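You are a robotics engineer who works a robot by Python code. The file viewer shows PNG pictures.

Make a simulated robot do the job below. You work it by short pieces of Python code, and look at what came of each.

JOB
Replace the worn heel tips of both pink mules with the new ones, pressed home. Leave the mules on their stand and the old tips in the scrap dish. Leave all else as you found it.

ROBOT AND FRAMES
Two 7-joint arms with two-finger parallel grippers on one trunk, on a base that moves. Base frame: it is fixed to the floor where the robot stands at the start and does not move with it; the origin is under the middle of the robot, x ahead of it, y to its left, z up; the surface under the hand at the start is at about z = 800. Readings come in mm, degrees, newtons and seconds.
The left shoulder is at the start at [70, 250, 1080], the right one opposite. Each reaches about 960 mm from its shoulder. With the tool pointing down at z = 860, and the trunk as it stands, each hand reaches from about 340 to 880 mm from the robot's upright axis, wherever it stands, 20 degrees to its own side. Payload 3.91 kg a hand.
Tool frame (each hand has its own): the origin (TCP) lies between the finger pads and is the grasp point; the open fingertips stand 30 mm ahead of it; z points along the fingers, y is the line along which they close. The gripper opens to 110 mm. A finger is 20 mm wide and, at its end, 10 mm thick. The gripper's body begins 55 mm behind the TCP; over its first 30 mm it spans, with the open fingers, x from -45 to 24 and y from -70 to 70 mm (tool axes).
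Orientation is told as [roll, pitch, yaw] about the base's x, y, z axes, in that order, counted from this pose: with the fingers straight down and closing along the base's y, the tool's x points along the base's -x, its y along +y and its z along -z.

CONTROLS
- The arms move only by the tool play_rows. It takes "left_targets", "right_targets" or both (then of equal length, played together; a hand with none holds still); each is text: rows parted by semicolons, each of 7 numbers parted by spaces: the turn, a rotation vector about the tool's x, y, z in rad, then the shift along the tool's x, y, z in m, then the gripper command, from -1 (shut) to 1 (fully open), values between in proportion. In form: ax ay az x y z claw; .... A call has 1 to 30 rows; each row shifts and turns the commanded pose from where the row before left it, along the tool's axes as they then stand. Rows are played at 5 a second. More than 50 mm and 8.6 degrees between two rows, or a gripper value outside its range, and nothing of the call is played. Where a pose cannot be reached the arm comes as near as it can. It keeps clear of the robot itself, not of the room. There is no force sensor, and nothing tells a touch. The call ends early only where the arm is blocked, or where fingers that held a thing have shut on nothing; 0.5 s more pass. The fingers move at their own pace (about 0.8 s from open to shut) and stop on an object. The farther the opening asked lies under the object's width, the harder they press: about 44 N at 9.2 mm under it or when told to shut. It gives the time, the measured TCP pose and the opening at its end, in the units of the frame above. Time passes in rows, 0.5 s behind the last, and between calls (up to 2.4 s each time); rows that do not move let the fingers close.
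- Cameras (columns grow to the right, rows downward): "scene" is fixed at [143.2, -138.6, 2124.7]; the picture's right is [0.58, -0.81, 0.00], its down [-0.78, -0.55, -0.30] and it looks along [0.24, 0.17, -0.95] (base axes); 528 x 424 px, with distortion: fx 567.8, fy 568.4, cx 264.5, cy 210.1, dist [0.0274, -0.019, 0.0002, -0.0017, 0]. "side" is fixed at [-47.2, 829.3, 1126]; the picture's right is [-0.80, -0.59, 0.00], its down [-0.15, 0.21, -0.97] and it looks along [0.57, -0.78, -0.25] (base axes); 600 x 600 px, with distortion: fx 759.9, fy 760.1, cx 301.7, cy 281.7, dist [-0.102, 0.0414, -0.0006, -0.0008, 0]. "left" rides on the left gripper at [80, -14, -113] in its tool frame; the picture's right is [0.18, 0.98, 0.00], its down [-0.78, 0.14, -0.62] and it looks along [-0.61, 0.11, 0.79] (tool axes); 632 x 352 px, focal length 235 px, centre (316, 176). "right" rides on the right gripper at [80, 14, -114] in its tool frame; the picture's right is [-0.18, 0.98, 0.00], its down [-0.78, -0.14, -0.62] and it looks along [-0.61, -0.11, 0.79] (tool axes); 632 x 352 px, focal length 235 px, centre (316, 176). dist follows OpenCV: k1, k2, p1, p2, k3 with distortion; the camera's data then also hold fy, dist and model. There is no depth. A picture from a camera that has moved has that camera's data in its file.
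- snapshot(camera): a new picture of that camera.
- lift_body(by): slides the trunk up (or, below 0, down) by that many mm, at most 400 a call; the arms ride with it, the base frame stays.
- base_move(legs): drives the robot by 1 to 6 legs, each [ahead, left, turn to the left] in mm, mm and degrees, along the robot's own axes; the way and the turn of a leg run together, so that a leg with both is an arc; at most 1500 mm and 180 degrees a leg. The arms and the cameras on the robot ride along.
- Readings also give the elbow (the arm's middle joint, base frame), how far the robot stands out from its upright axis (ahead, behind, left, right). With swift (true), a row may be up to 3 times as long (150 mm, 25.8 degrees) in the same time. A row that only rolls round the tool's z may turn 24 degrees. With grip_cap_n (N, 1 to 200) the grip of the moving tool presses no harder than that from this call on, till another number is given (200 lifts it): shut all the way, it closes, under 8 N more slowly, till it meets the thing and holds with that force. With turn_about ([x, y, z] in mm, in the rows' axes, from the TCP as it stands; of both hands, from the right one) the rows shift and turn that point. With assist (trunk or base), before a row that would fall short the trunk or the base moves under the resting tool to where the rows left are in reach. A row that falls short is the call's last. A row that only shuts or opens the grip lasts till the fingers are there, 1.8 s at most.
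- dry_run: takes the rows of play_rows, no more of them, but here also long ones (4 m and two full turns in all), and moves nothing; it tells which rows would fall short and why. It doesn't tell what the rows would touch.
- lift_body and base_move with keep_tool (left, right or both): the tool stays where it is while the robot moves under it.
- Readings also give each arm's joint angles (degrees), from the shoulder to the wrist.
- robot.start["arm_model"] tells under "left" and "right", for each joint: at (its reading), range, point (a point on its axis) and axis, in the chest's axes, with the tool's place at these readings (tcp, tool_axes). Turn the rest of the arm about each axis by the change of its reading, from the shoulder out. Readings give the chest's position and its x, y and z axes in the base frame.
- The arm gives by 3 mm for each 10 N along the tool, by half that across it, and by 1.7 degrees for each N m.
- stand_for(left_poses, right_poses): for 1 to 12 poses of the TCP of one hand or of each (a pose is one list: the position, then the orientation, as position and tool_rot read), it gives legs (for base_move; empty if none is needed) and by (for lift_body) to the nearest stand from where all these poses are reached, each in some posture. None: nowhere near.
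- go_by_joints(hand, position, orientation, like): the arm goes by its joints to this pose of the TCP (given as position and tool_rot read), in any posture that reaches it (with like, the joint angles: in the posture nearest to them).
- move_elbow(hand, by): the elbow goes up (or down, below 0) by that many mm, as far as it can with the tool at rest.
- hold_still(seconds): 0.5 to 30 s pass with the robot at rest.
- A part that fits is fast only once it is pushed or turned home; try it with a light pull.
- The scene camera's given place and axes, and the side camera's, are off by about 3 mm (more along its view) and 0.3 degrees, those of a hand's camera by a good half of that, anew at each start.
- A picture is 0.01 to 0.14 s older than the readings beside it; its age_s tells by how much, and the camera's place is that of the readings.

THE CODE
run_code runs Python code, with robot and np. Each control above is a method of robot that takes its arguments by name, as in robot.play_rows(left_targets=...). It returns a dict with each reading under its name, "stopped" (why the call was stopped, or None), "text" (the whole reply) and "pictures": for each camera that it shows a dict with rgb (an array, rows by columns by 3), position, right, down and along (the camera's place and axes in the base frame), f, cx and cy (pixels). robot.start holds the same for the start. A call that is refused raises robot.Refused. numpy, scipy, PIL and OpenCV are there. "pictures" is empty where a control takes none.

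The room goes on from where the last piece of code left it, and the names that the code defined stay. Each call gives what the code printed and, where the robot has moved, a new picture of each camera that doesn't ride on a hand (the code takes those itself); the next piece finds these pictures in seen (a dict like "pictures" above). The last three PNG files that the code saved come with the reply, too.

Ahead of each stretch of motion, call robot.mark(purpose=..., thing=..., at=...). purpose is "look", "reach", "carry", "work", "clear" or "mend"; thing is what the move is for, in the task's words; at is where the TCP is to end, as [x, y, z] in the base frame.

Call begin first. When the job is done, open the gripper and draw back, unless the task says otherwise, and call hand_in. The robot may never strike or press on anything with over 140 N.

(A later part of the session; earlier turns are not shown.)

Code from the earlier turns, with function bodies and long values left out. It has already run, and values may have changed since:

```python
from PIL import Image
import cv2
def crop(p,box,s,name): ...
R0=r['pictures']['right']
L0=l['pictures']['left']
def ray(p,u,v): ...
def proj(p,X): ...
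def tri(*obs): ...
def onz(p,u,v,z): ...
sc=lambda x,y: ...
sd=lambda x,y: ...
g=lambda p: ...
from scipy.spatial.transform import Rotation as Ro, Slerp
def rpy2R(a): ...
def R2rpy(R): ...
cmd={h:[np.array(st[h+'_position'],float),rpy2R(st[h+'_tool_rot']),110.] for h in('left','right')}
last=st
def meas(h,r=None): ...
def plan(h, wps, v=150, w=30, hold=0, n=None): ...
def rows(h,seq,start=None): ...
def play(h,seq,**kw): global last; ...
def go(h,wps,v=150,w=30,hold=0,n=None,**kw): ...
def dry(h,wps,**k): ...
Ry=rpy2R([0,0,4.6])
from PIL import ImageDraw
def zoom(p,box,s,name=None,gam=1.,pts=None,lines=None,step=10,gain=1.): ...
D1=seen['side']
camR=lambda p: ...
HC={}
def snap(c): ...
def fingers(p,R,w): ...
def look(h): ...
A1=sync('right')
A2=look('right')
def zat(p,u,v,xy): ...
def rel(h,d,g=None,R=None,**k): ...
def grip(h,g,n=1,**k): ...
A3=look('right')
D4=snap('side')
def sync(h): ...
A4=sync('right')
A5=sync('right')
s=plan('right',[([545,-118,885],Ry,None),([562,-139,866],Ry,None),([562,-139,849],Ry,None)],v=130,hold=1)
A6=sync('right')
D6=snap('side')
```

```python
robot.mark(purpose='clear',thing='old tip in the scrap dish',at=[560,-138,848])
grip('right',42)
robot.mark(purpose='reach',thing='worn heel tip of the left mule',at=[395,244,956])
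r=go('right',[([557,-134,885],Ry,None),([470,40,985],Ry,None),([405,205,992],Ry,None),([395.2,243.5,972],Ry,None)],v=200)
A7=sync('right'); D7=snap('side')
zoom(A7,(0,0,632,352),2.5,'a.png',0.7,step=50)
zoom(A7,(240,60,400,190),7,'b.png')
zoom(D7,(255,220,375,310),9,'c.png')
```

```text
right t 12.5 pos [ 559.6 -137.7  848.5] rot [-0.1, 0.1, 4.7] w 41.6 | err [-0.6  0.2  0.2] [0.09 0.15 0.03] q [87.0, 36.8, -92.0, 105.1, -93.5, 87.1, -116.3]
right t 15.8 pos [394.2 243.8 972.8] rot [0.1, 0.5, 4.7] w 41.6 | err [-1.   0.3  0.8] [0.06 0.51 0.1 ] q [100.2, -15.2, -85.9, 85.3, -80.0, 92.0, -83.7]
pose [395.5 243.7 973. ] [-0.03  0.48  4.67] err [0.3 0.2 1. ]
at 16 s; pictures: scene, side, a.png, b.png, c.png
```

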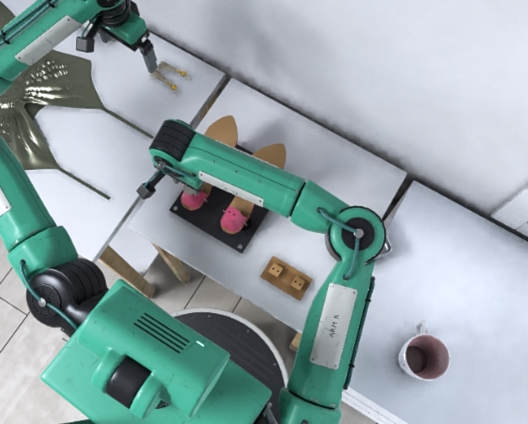

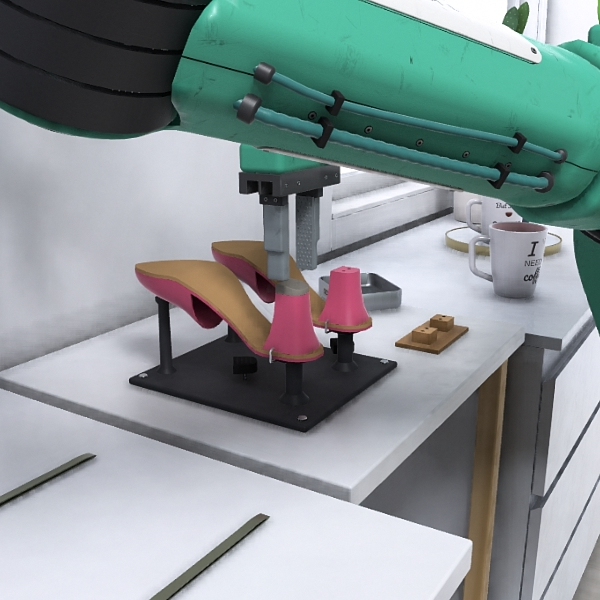

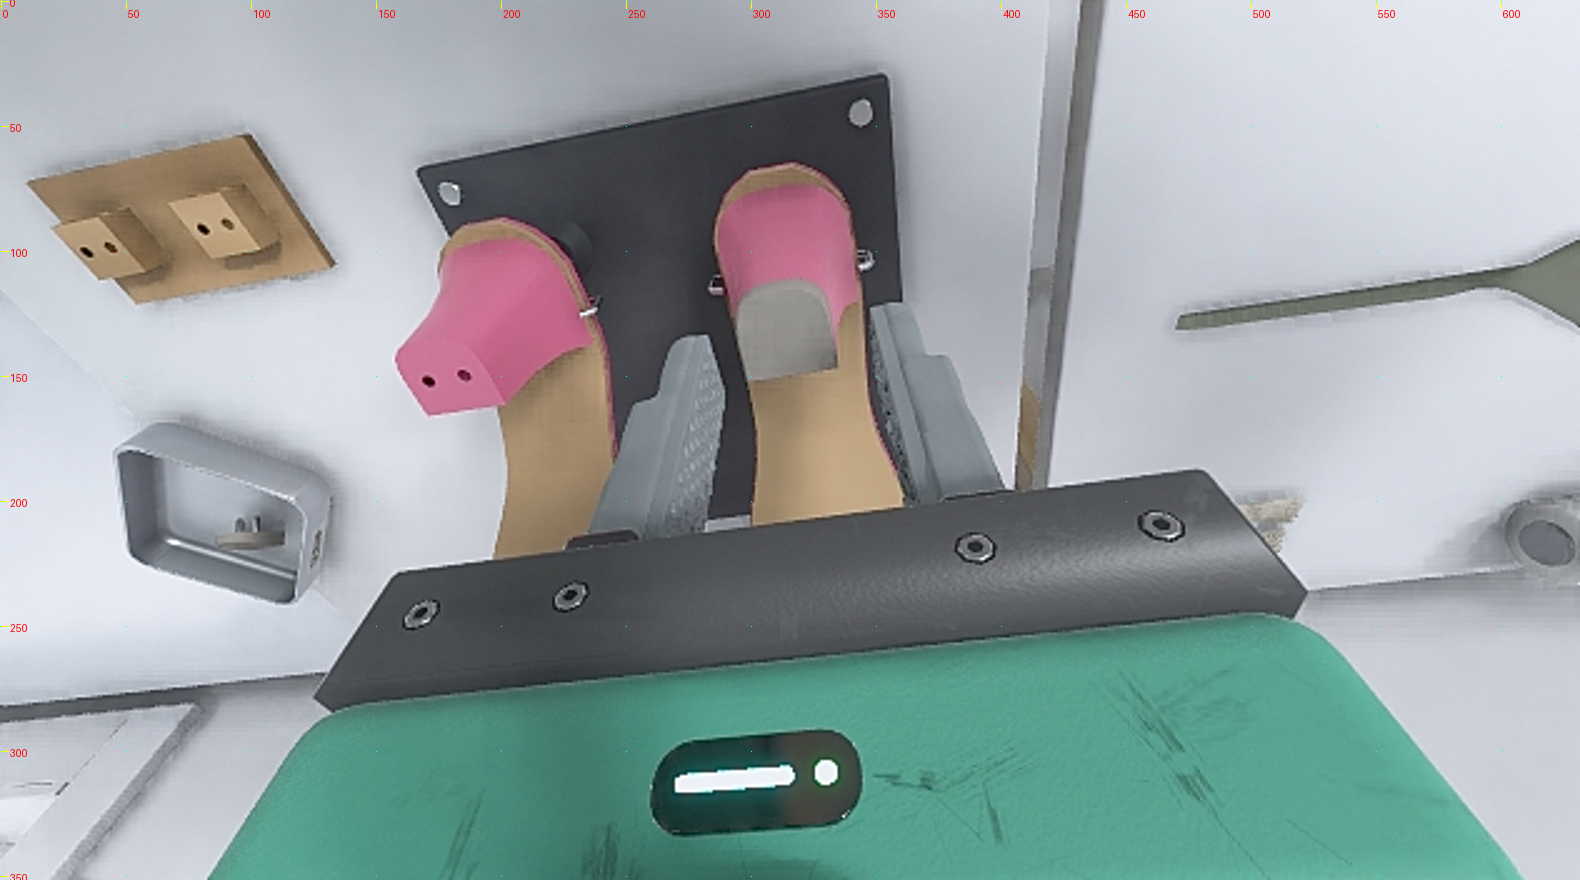

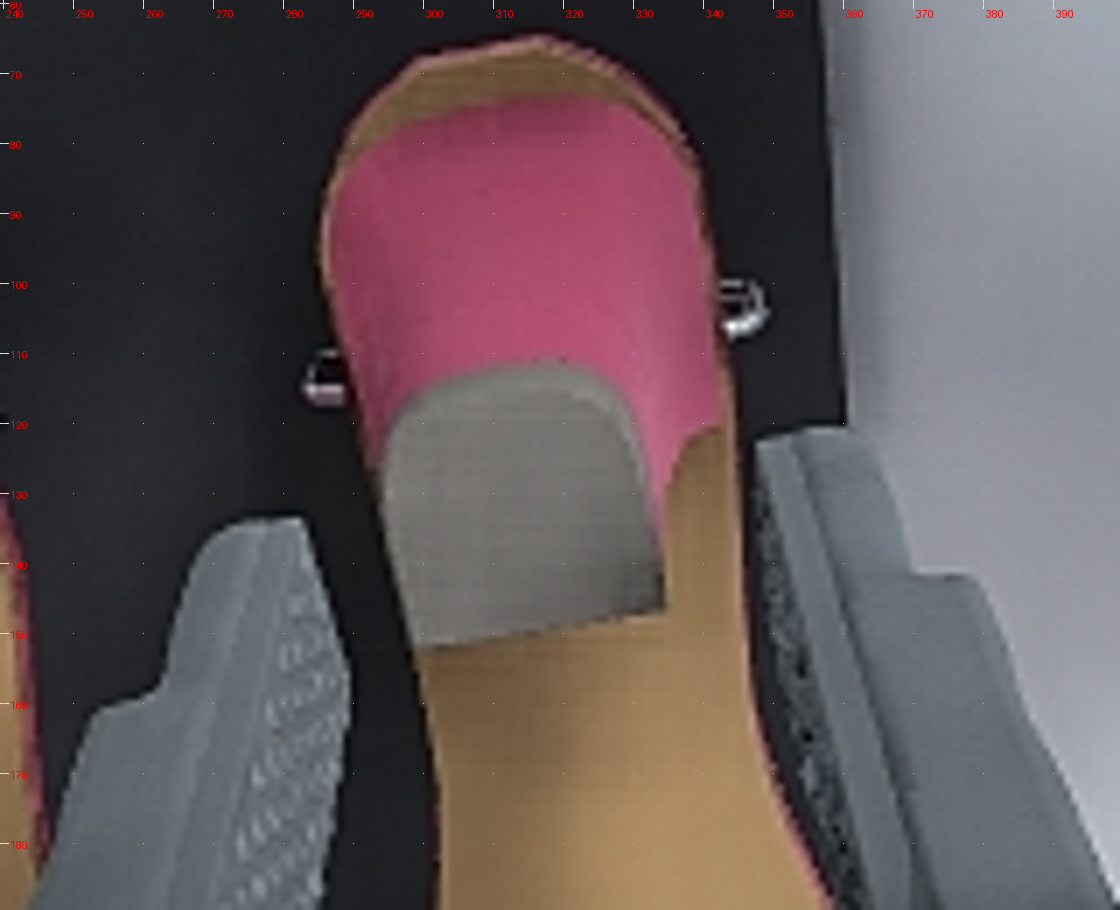

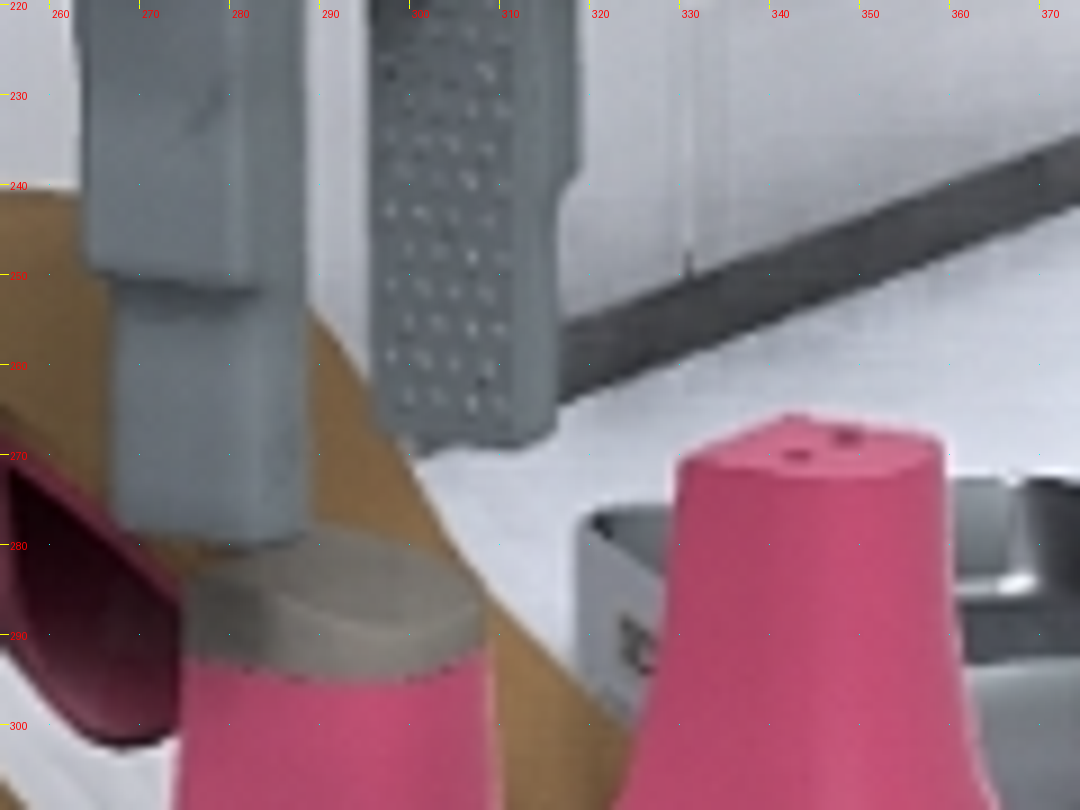

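```python
s=plan('right',[([395.2,242.3,955.8],Ry,42)],v=40,hold=1)
r=play('right',s+[(s[-1][0],s[-1][1],0)])
A8=sync('right'); D8=snap('side')
zoom(A8,(240,60,400,190),7,'a.png')
zoom(D8,(255,220,375,310),9,'b.png')
```

```text
right t 17.3 pos [394.6 240.4 956.3] rot [0.1, -0.4, 4.6] w 26.7 | err [-0.6 -1.9  0.5] [ 0.13 -0.39  0.  ] q [99.2, -14.8, -87.5, 86.7, -81.7, 90.5, -82.9]
pose [395.5 240.8 956.9] [ 0.07 -0.44  4.59] err [ 0.3 -1.5  1.1]
at 17 s; pictures: scene, side, a.png, b.png
```

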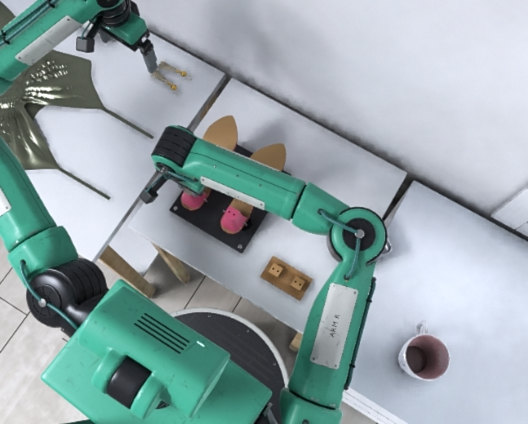

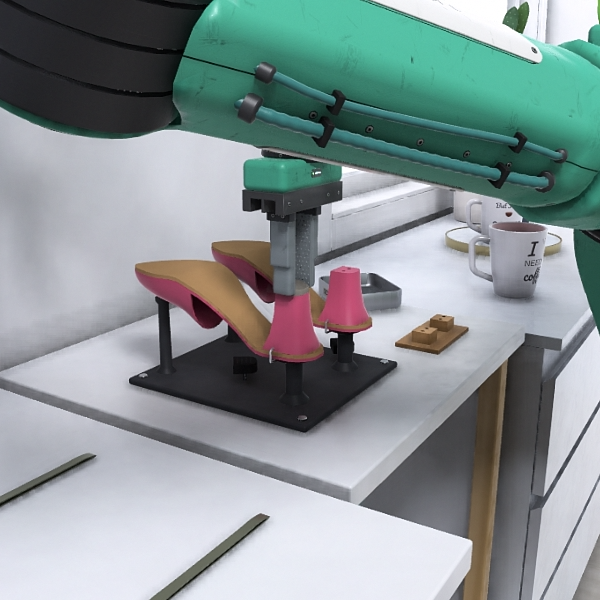

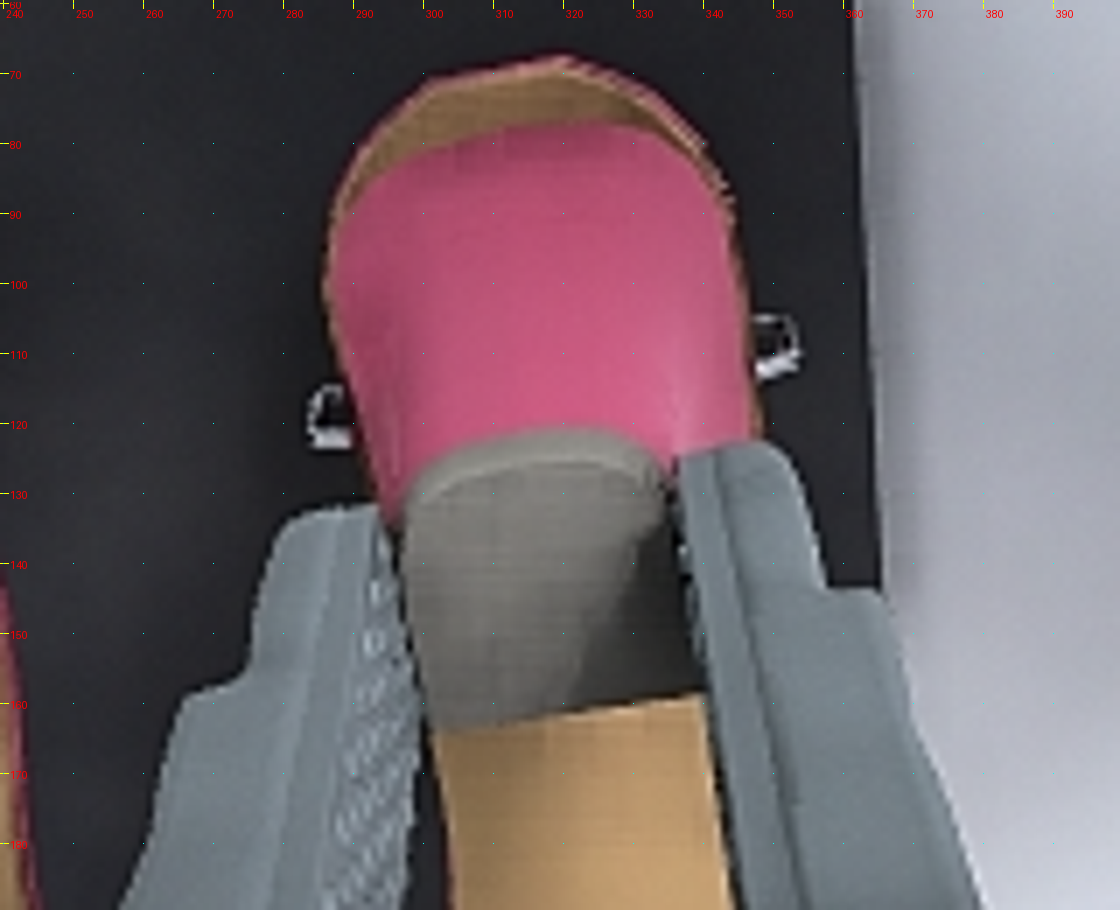

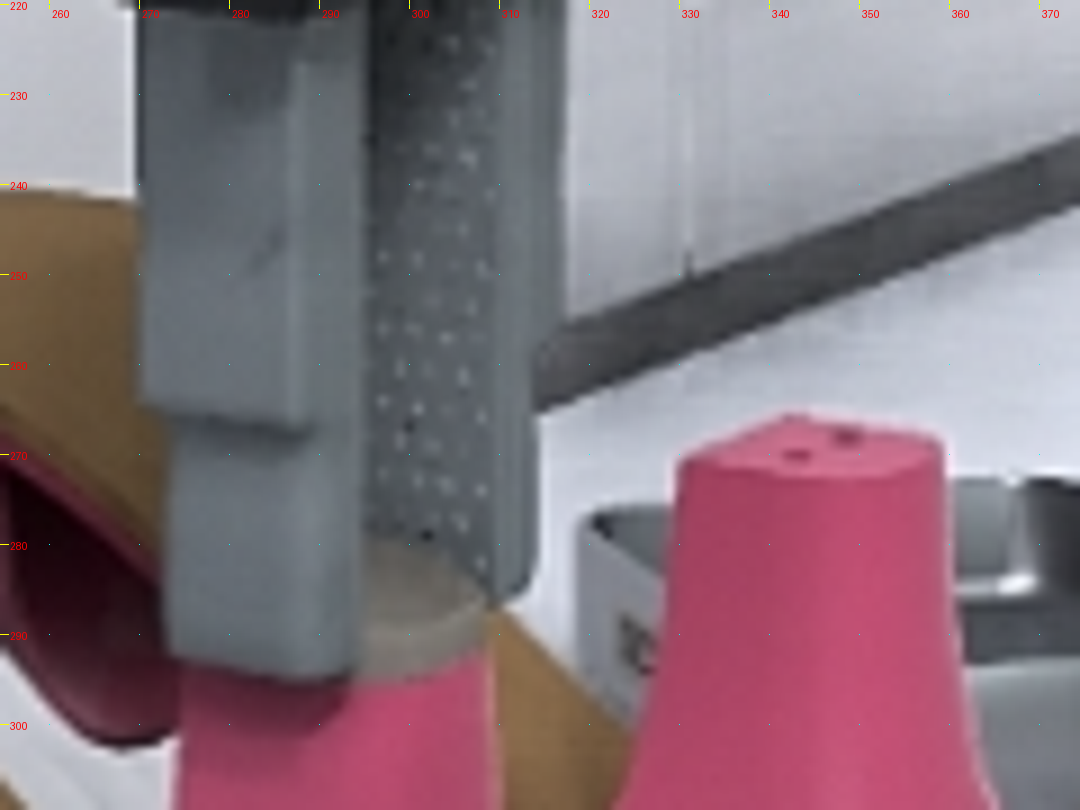

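```python
robot.mark(purpose='work',thing='worn heel tip of the left mule',at=[395,241,995])
r=rel('right',[0,0,38],v=25,g=0) if False else go('right',[(cmd['right'][0]+[0,0,38],None,None)],v=27)
A9=sync('right'); D9=snap('side')
zoom(A9,(140,20,400,190),5,'a.png')
zoom(D9,(255,220,375,310),9,'b.png')
print('old tip in dish',onz(A7,100,215,812))
```

```text
right t 19.5 pos [396.3 241.2 995.1] rot [0.2, -0.4, 4.6] w 26.7 | err [0.8 0.4 0.2] [0.12 0.05 0.01] q [102.0, -14.9, -84.3, 85.3, -79.3, 93.2, -83.7]
pose [397.2 242.  995. ] [ 0.15 -0.41  4.6 ] err [1.7 1.3 0.2]
old tip in dish [ 575.3 -142.1  812. ]
at 20 s; pictures: scene, side, a.png, b.png
```

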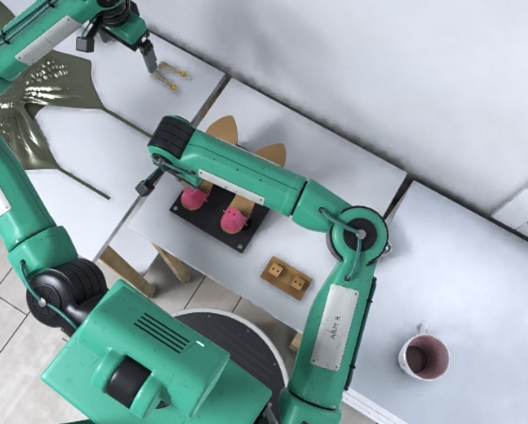

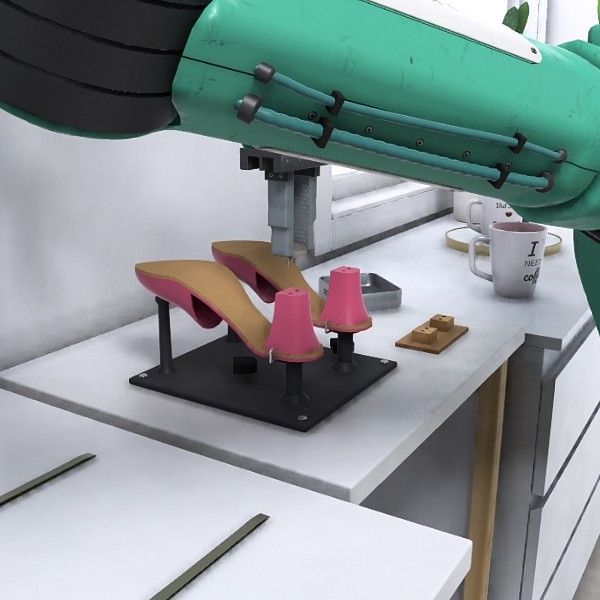

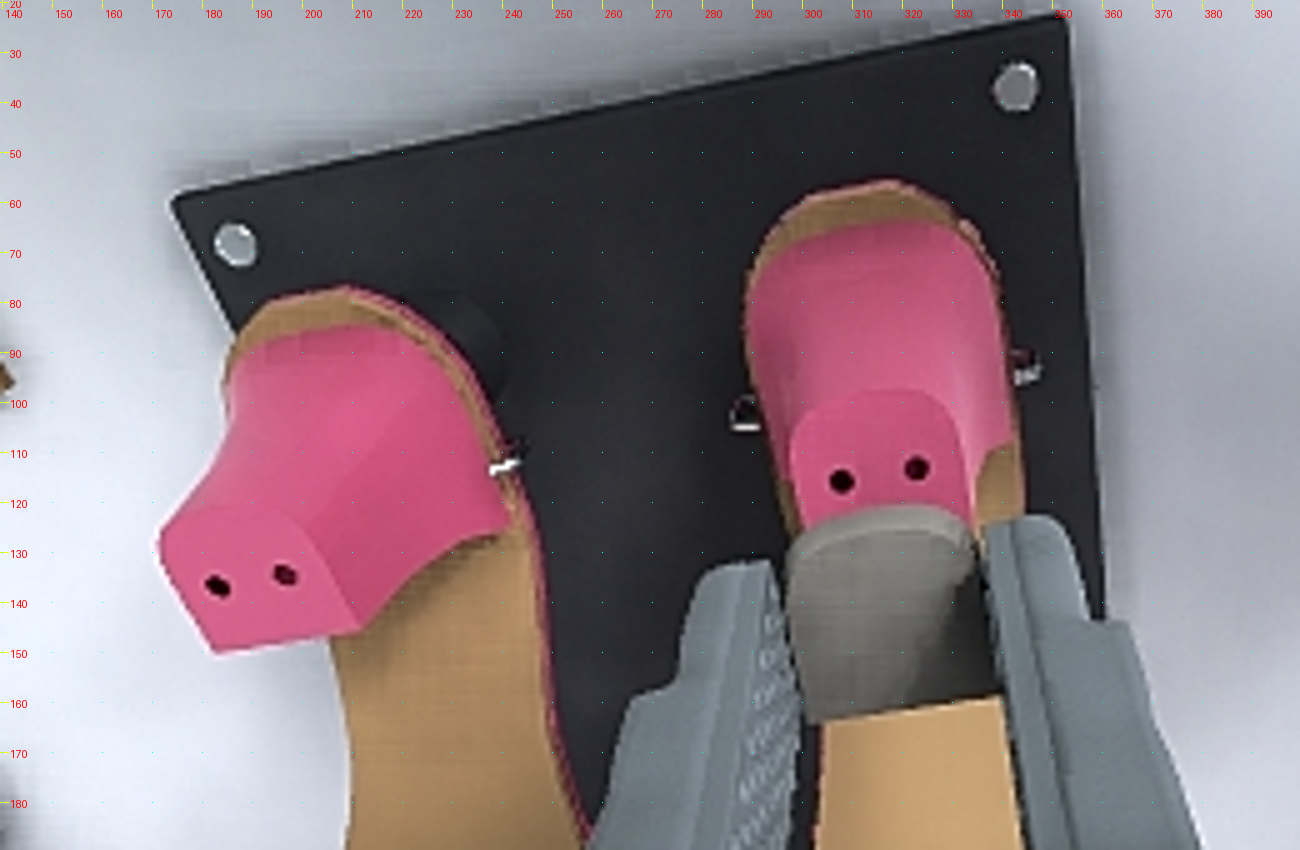

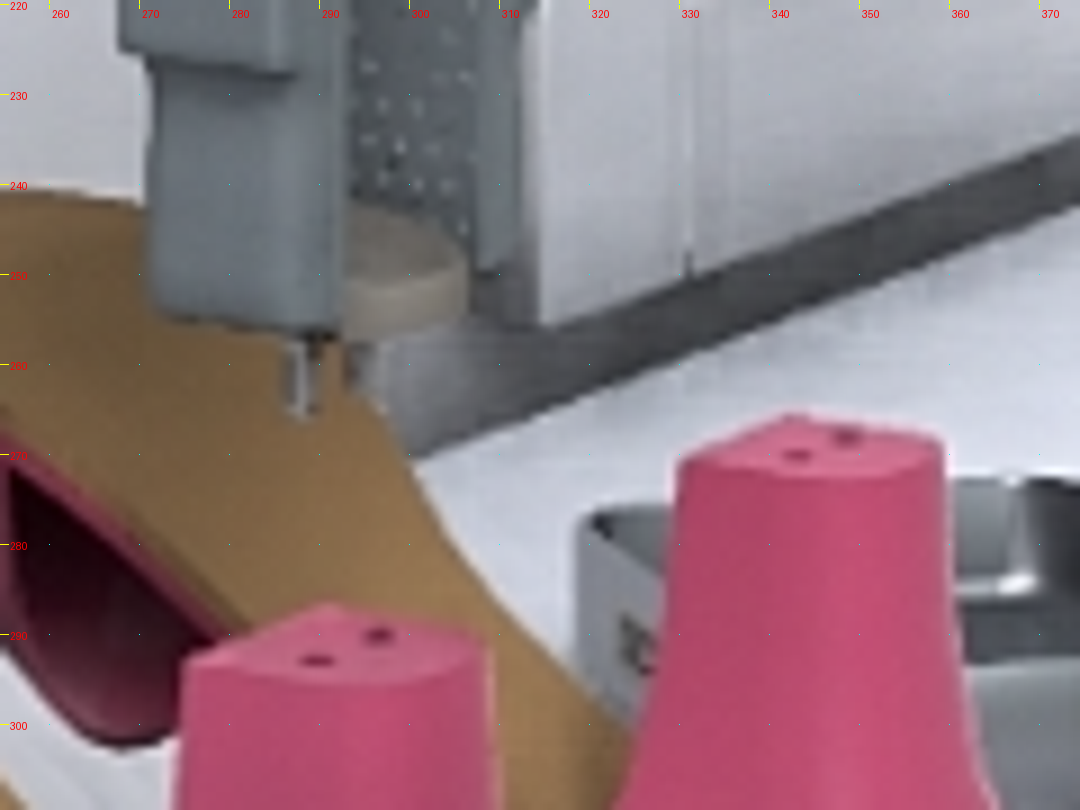

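```python
robot.mark(purpose='carry',thing='old tip to the scrap dish',at=[533,-138,846])
r=go('right',[([455,60,990],Ry,None),([525,-120,890],Ry,None),([533,-138,865],Ry,None),([533,-138,846],Ry,None)],v=190,hold=1)
sync('right')
robot.mark(purpose='clear',thing='old tip in the scrap dish',at=[533,-138,846])
grip('right',42)
A10=sync('right')
zoom(A10,(0,0,632,352),2,'a.png',0.9,step=50)
zoom(D9,(120,230,410,440),5,'b.png',0.7,step=20)
zoom(D6,(300,150,440,300),7,'c.png',0.7,step=20)
```

```text
right t 23.2 pos [ 530.2 -139.2  846.7] rot [0.0, -0.1, 4.8] w 26.7 | err [-2.8 -1.2  0.7] [ 0.01 -0.1   0.2 ] q [87.2, 38.8, -92.8, 110.8, -93.9, 86.5, -112.6]
pose [ 530.7 -138.8  847.3] [-0.06 -0.15  4.73] err [-2.3 -0.8  1.3]
right t 24.0 pos [ 530.  -139.5  844.2] rot [0.3, 0.2, 4.7] w 41.7 | err [-0.7 -0.7 -3.1] [ 0.33  0.38 -0.03] q [86.9, 38.9, -92.8, 110.7, -93.8, 86.2, -112.9]
pose [ 530.7 -139.4  844.6] [0.24 0.14 4.65] err [-0.  -0.6 -2.7]
at 24 s; pictures: scene, side, a.png, b.png, c.png
```

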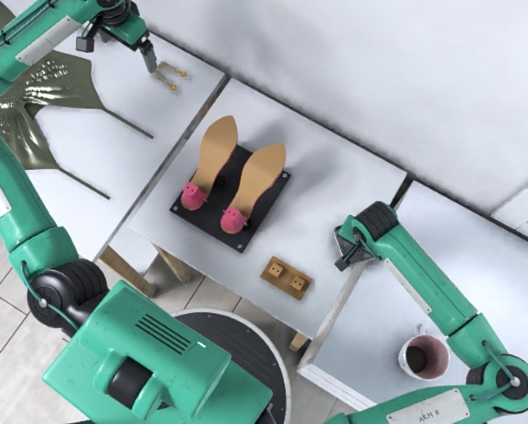

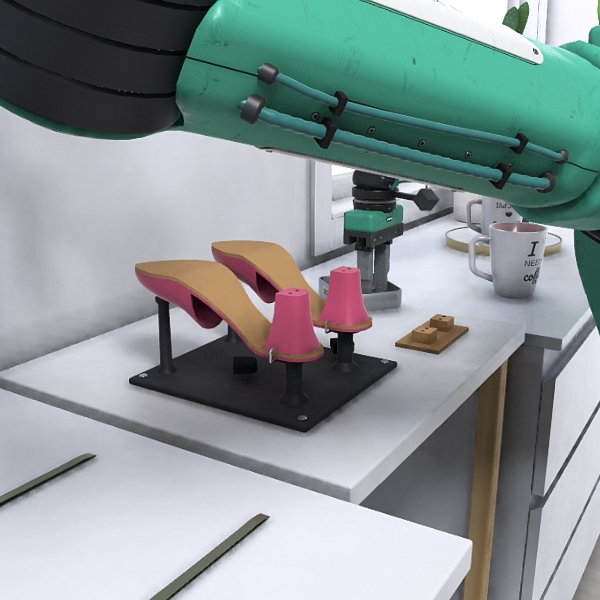

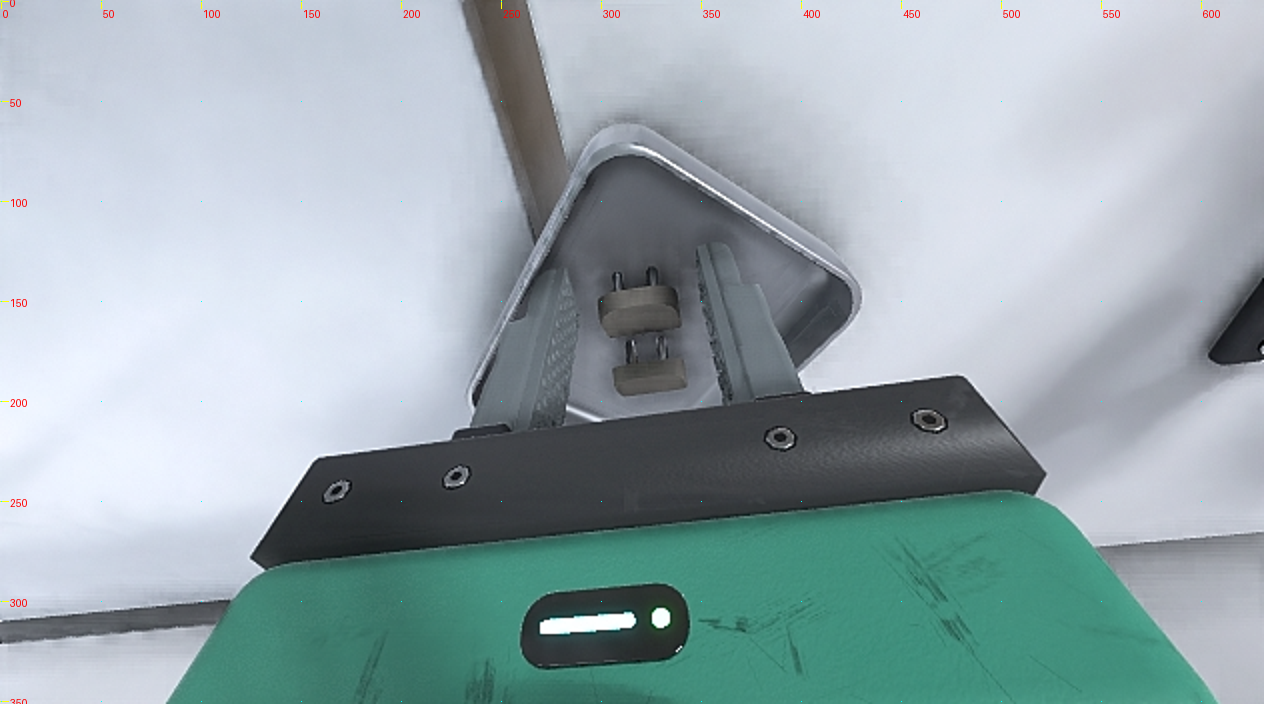

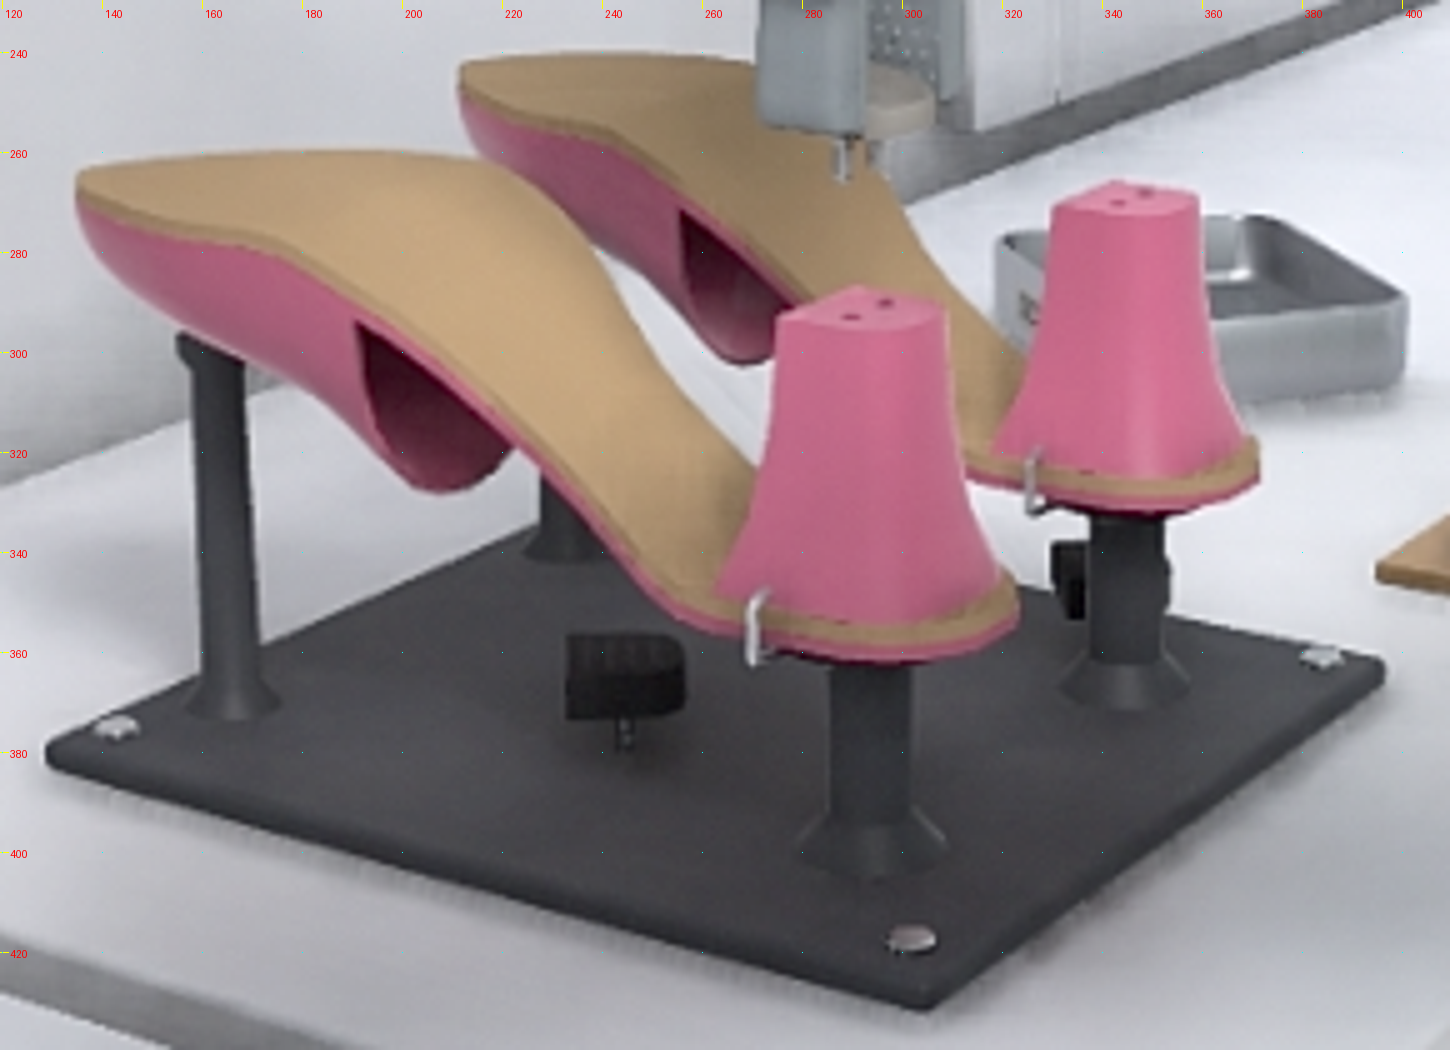

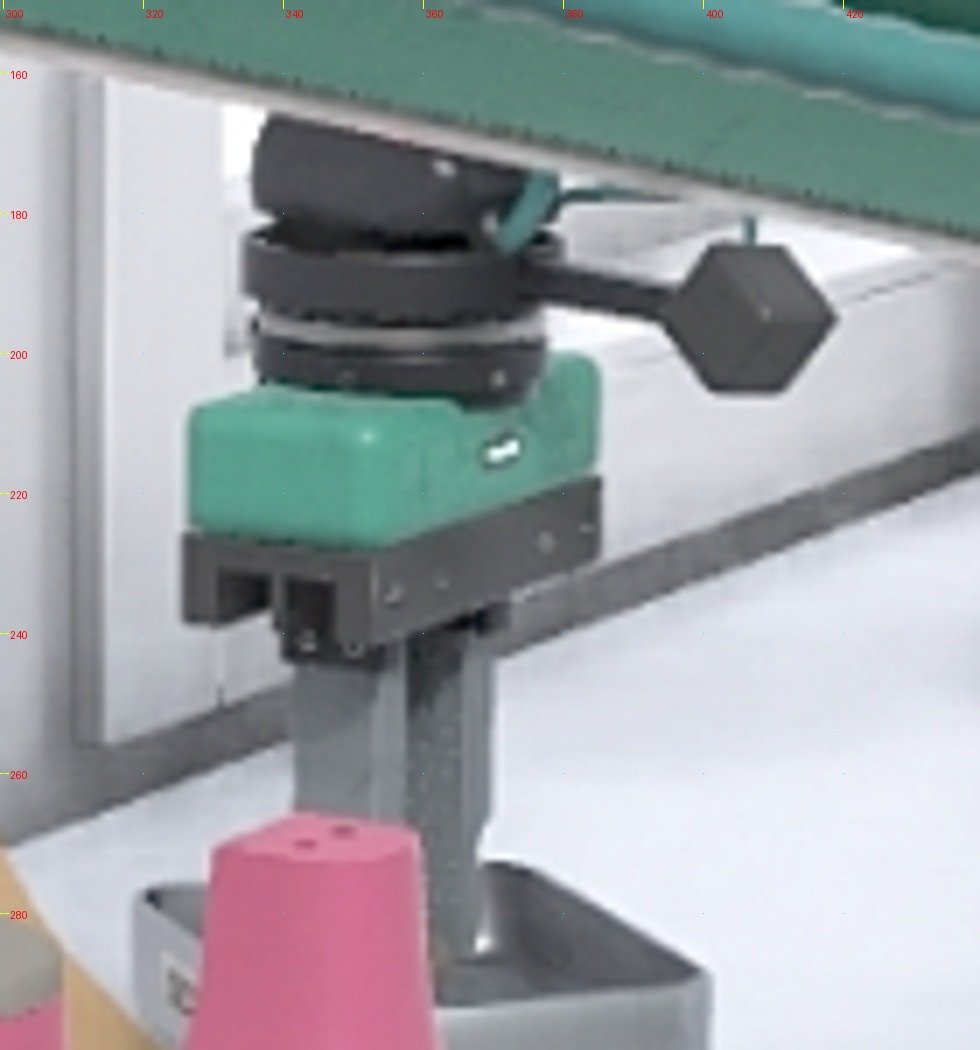

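```python
from scipy.optimize import least_squares
from scipy import ndimage as ndi
LM={'Rr':tri((A9,183,136.5),(D9,348.5,268))[0],'Rl':tri((A9,196.5,134.3),(D9,343,270))[0],
    'Lr':tri((A9,307.8,115.7),(D9,296.7,290))[0],'Ll':tri((A9,322.8,113),(D9,289.7,292.8))[0],
    'sR':tri((A9,186.7,68.3),(D9,384,360.7))[0],'sL':tri((A9,342.8,37),(D9,301.8,417))[0]}
for n,a,b in[('h1',(175,50),(34.3,100.2)),('h2',(185,48),(43.8,98.3)),('h3',(224.3,39.8),(81,91.2)),('h4',(234.8,37.5),(90.5,89.2))]:
    LM[n]=tri((A1,*a),(A7,*b))[0]
LM['fR']=tri((A5,429,178),(R0,414.5,44.5))[0]; LM['fL']=tri((D9,143,374.5),(L0,215,67))[0]
print(LM)
def blob(p,uv,dark=True,r=5,search=3):
    im=p['rgb'].astype(float); g=im[...,0] if dark else im.mean(2)
    u,v=int(round(uv[0])),int(round(uv[1])); H,W=g.shape
    if not(r+search<u<W-r-search-1 and r+search<v<H-r-search-1): return None
    sg=-1 if dark else 1
    gs=ndi.gaussian_filter(g,1.2 if dark else 2.)*sg; w=gs[v-search:v+search+1,u-search:u+search+1]
    j,i=np.unravel_index(w.argmax(),w.shape); u+=i-search; v+=j-search
    w=g[v-r:v+r+1,u-r:u+r+1]*sg; yy,xx=np.mgrid[-r:r+1,-r:r+1]; rr=np.hypot(xx,yy)
    ring=w[(rr>r-1)&(rr<=r+.3)]; bg=np.median(ring); pk=w[rr<2.5].max()-bg
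    if pk<30: return None
    m=np.clip((w-bg)/pk-.2,0,.35)*(rr<=r); lab,_=ndi.label(m>0); m=m*(lab==lab[r,r])
    if m.sum()==0 or (m[(rr>r-1)&(rr<=r)]>0).mean()>.12: return None
    return np.array([u+(m*xx).sum()/m.sum(),v+(m*yy).sum()/m.sum()])
S9=seen['scene']
V={'A1':A1,'A2':A2,'A3':A3,'A4':A4,'A5':A5,'A7':A7,'A8':A8,'A9':A9,'R0':R0,'D':D9,'S':S9}
OBS=[]
for k,p in V.items():
    s=''
    for n,X in LM.items():
        if (X-p['position'])@p['along']<30: continue
        uv=proj(p,X)[0]; dark=n[0] not in 'sf'
        b=blob(p,uv,dark,r=(5 if dark else 8) if k not in('S','D') else (3 if dark else (4 if k=='S' else 7)),search=3 if k!='S' else 2)
        if b is not None and not (k=='S' and dark): OBS.append((k,n,b)); s+=' %s%s'%(n,(b-uv).round(1))
    print(k,s)
```

```text
{'Rr': array([407. , 123.4, 921.3]), 'Rl': array([405.9, 136.4, 921.7]), 'Lr': array([397.3, 235.9, 922.1]), 'Ll': array([396.3, 248.7, 922.1]), 'sR': array([375.2,  91. , 806.6]), 'sL': array([359.9, 277.1, 807.7]), 'h1': array([379.6, -77.8, 822.9]), 'h2': array([378.7, -65.6, 822.7]), 'h3': array([375.2, -18. , 822.6]), 'h4': array([374. ,  -5.4, 823.2]), 'fR': array([582.2, 108.2, 811.3]), 'fL': array([570.2, 292.7, 807.4])}
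A1  sR[ 0.4 -2. ] h1[-0.3 -0.4] h2[-0.3 -0.4] h3[-0.3 -0.5] h4[-0.3 -0.6]
A2  sR[-0.2 -0.9] sL[ 1.  -0.8] h1[-0.3  0. ] h2[-0.   0.1] h3[-0.3 -0.1] h4[-0.1 -0.1]
A3  sR[-0.2 -1.1] sL[ 0.5 -0.5] h1[ 0.3 -0.2] h2[ 0.2 -0.3] h3[ 0.2 -0.4] h4[ 0.4 -0.3]
A4  Rl[2.1 0.7] sR[0.7 0.7] sL[0.2 1.5] h1[1.3 1.3] h2[1.4 1.3] h3[1.1 1.2] h4[1.1 1.4]
A5  fR[0.1 0.3]
A7  Rr[-1.8  0.5] Rl[-2.   0.3] sR[-1.9 -0.2] sL[-1.1  0.4] h1[0.1 0.6] h2[0.3 0.5] h3[0.1 0.5] h4[0.4 0.4]
A8  Rr[-2.3  1.3] Rl[-2.3  1.1] sR[-1.9 -0.1] h1[0.1 0.5] h2[-0.1  0.3] h3[-0.2  0.4] h4[0.3 0.3]
A9  Rr[-0.5 -0.1] Rl[-0.4 -0.2] Lr[0.4 0.6] Ll[0.2 0.5] sR[-0.9 -0.4] sL[ 0.  -0.2] h1[0.9 0.3] h2[0.8 0.2] h3[0.8 0.1] h4[1.1 0.2]
R0  fR[ 0.2 -0.1]
D  Ll[0.1 0.2] sL[0.6 0.5] h1[-1.9  3. ] h4[1.9 0.6]
S  sL[-1.9  0.9]
at 24 s; pictures: none, as the robot has not moved
```

```python
OBS=[o for o in OBS if o[0] not in('D','S')]
OBS+=[('A4','Rr',np.array([307.7,119.7]))]
OBS+=[('D',n,np.array(uv)) for n,uv in {'Rr':(348.5,268),'Rl':(343,270),'Lr':(296.7,290.1),'Ll':(289.7,292.8),'sR':(383.9,360.4),'sL':(301.8,417),'fL':(143,374.3),
   'h1':(443.3,315.9),'h2':(439.8,318.6),'h3':(426.1,327.6),'h4':(422.1,330.3)}.items()]
OBS+=[('S',n,np.array(uv)) for n,uv in {'sL':(165+94/9-.5,150+523/9-.5),'sR':(165+676/9-.5,150+868/9-.5),'fR':(150+538/4-.5,90+342/4-.5)}.items()]
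def adj(p,d,he=None):
    q=dict(p); R=camR(p); pos=np.array(p['position'],float)
    if he is not None:
        pos=pos+R@he[:3]; R=R@Ro.from_rotvec(np.radians(he[3:])).as_matrix()
    R=Ro.from_rotvec(np.radians(d[3:])).as_matrix()@R
    q['position']=pos+d[:3]; q['right'],q['down'],q['along']=R.T
    return q
names=list(LM); keys=list(V)
def unpack(x):
    L={n:x[3*i:3*i+3] for i,n in enumerate(names)}; o=3*len(names); he=x[o:o+6]; o+=6
    C={k:adj(V[k],x[o+6*i:o+6*i+6],None if k in'DS' else he) for i,k in enumerate(keys)}
    return L,he,C,x[o:].reshape(-1,6)
# finger-tip corner observations (tool frame) in hand camera and side camera
FO=[([10,-13.9,30],(293.3,131.6)),([10,13.9,30],(336.3,124.6)),([10,-21.2,30],(282.7,133.5)),([10,21.2,30],(347.5,122.7)),([-10,-21.2,30],(289.7,157.5)),([10,-55.4,30],(234,142)),([10,55.4,30],(402,114)),([-10,-55.4,30],(244,164))]
c0={'position':HC['right'][0],'right':HC['right'][1][:,0],'down':HC['right'][1][:,1],'along':HC['right'][1][:,2],'f':235.4,'cx':316.,'cy':176.}
def res(x):
    L,he,C,d=unpack(x); r=[]
    for k,n,uv in OBS: r+=list((proj(C[k],L[n])[0]-uv)/(.2 if n[0] not in 'sf' else .35))
    for i,k in enumerate(keys): r+=list(d[i]/([4,4,4,.3,.3,.3] if k in 'DS' else [.7,.7,.7,.1,.1,.1]))
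    r+=list(he/[2,2,2,.25,.25,.25])
    c=adj(c0,np.zeros(6),he)
    for X,uv in FO: r+=list((proj(c,X)[0]-uv)/1.)
    return np.array(r)
x0=np.concatenate([np.concatenate([LM[n] for n in names]),np.zeros(6+6*len(keys))])
sol=least_squares(res,x0,loss='soft_l1'); L,he,C,d=unpack(sol.x)
print(sol.cost,len(sol.fun)); print({n:v.round(2) for n,v in L.items()}); print('he',he.round(2)); print(dict(zip(keys,d.round(2))))
for k,n,uv in OBS:
    e=proj(C[k],L[n])[0]-uv
    if np.abs(e).max()>.5: print(k,n,e.round(2))
cR=adj(c0,np.zeros(6),he)
for X,uv in FO: print((proj(cR,X)[0]-uv).round(1),end='')
hR=(L['Rr']+L['Rl'])/2; hL=(L['Lr']+L['Ll'])/2; psi=np.degrees(np.arctan2(-(hL-hR)[0],(hL-hR)[1])); print('\n',hR,hL,psi,np.linalg.norm(hL-hR))
```

```text
12.972675517878407 220
{'Rr': array([406.63, 124.78, 922.34]), 'Rl': array([405.58, 137.3 , 922.53]), 'Lr': array([398.21, 234.84, 922.1 ]), 'Ll': array([397.26, 247.34, 922.14]), 'sR': array([375.87,  91.26, 807.35]), 'sL': array([361.5 , 275.53, 807.11]), 'h1': array([382.13, -78.64, 818.72]), 'h2': array([381.21, -66.48, 818.35]), 'h3': array([377.5 , -18.56, 818.75]), 'h4': array([376.5 ,  -6.22, 818.66]), 'fR': array([584.4 , 107.73, 808.39]), 'fL': array([580.25, 285.28, 803.32])}
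he [-0.73 -0.59  4.07 -0.04  0.06  0.03]
{'A1': array([ 0.43,  0.17,  0.07,  0.01, -0.05, -0.01]), 'A2': array([ 0.3 ,  0.03, -0.59, -0.01, -0.02, -0.03]), 'A3': array([ 0.18,  0.03,  0.31, -0.  , -0.02,  0.01]), 'A4': array([-1.15, -0.02,  0.29, -0.06,  0.07,  0.03]), 'A5': array([-0.03,  0.06,  0.01,  0.01,  0.  ,  0.01]), 'A7': array([-0.14,  0.18,  0.26,  0.05,  0.03, -0.02]), 'A8': array([-0.22,  0.02, -0.51, -0.  ,  0.  ,  0.02]), 'A9': array([-0.04, -0.84, -0.06,  0.01,  0.01, -0.02]), 'R0': array([ 0.13,  0.04,  0.04,  0.01, -0.02, -0.  ]), 'D': array([ 0.81,  1.88,  0.49, -0.04,  0.01, -0.12]), 'S': array([ 1.61, -0.9 , -0.28, -0.14, -0.18, -0.06])}
[ 0.4 -0.1][-0.6 -0. ][ 0.2 -0.2][-0.5  0. ][0.6 0.6][-0.1 -0.7][-0.5 -0.3][0.6 1.1]
 [406.10517885 131.03819341 922.43587012] [397.73662459 241.09040175 922.12148251] 4.348498440051562 110.37037690794277
at 24 s; pictures: none, as the robot has not moved
```

```python
HE={'right':he.copy(),'left':np.zeros(6)}; DD=d[keys.index('D')].copy(); DS=d[keys.index('S')].copy()
psi=4.45; hR[2]=hL[2]=922.3
Rz=lambda a:Ro.from_euler('z',a,degrees=True).as_matrix()
def ortho(p,c,R,half=25,s=12,gam=1.,gain=1.,lines=None,step=5):
    n=int(2*half*s); g=(np.arange(n)+.5)/s-half; X,Y=np.meshgrid(g,-g)
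    W=np.array(c)+np.stack([X,Y,0*X],-1).reshape(-1,3)@R.T
    uv=proj(p,W).reshape(n,n,2).astype(np.float32)
    a=np.clip(255*(gain*p['rgb']/255.)**gam,0,255).astype(np.uint8)
    im=Image.fromarray(cv2.remap(a,uv[...,0],uv[...,1],cv2.INTER_CUBIC)); dr=ImageDraw.Draw(im)
    f=lambda x,y:((x+half)*s,(half-y)*s)
    for x in range(-int(half),int(half)+1,step):
        dr.text(f(x,half),str(x),fill='yellow'); dr.text(f(-half,x),str(x),fill='yellow')
        for y in range(-int(half),int(half)+1,step):
            u,v=f(x,y); dr.ellipse([u-1,v-1,u+1,v+1],fill='cyan')
    for l in lines or []: dr.line([f(*q[:2]) for q in l],fill='lime')
    return im
def tile(ims,name,cols=3):
    w=max(i.width for i in ims);h=max(i.height for i in ims); rws=-(-len(ims)//cols); T=Image.new('RGB',(w*min(cols,len(ims)),h*rws))
    for k,i in enumerate(ims): T.paste(i,(k%cols*w,k//cols*h))
    T.save(name)
tile([ortho(C['A7'],hR,Rz(psi),20),ortho(C['A8'],hR,Rz(psi),20),ortho(C['A9'],hR,Rz(psi),20),ortho(C['A4'],hR,Rz(psi),20),ortho(C['A9'],hL,Rz(psi),20),ortho(C['A2'],hR+[0,0,8],Rz(psi),20)],'a.png')
print(tri((C['A1'],447,105),(C['D'],233,364.5)),tri((C['A1'],428.5,119.3),(C['D'],233,356.5),(C['A4'],391,143)),tri((C['A5'],475,53.5),(C['D'],329.8,338)))
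tile([ortho(C[k],[475,228,826.5],Rz(41),25,10,.6,2) for k in('A1','A4','A5','D')]+[ortho(C[k],[423,111,826.5],Rz(41),25,10,.6,2) for k in('A5','A1')],'b.png')
```

```text
(array([476.5, 245.4, 826.5]), [0.8, 0.8]) (array([494.2, 225.5, 826.1]), [0.4, 0.6, 0.3]) (array([441.4, 108.9, 826.9]), [0.5, 0.5])
at 24 s; pictures: a.png, b.png
```

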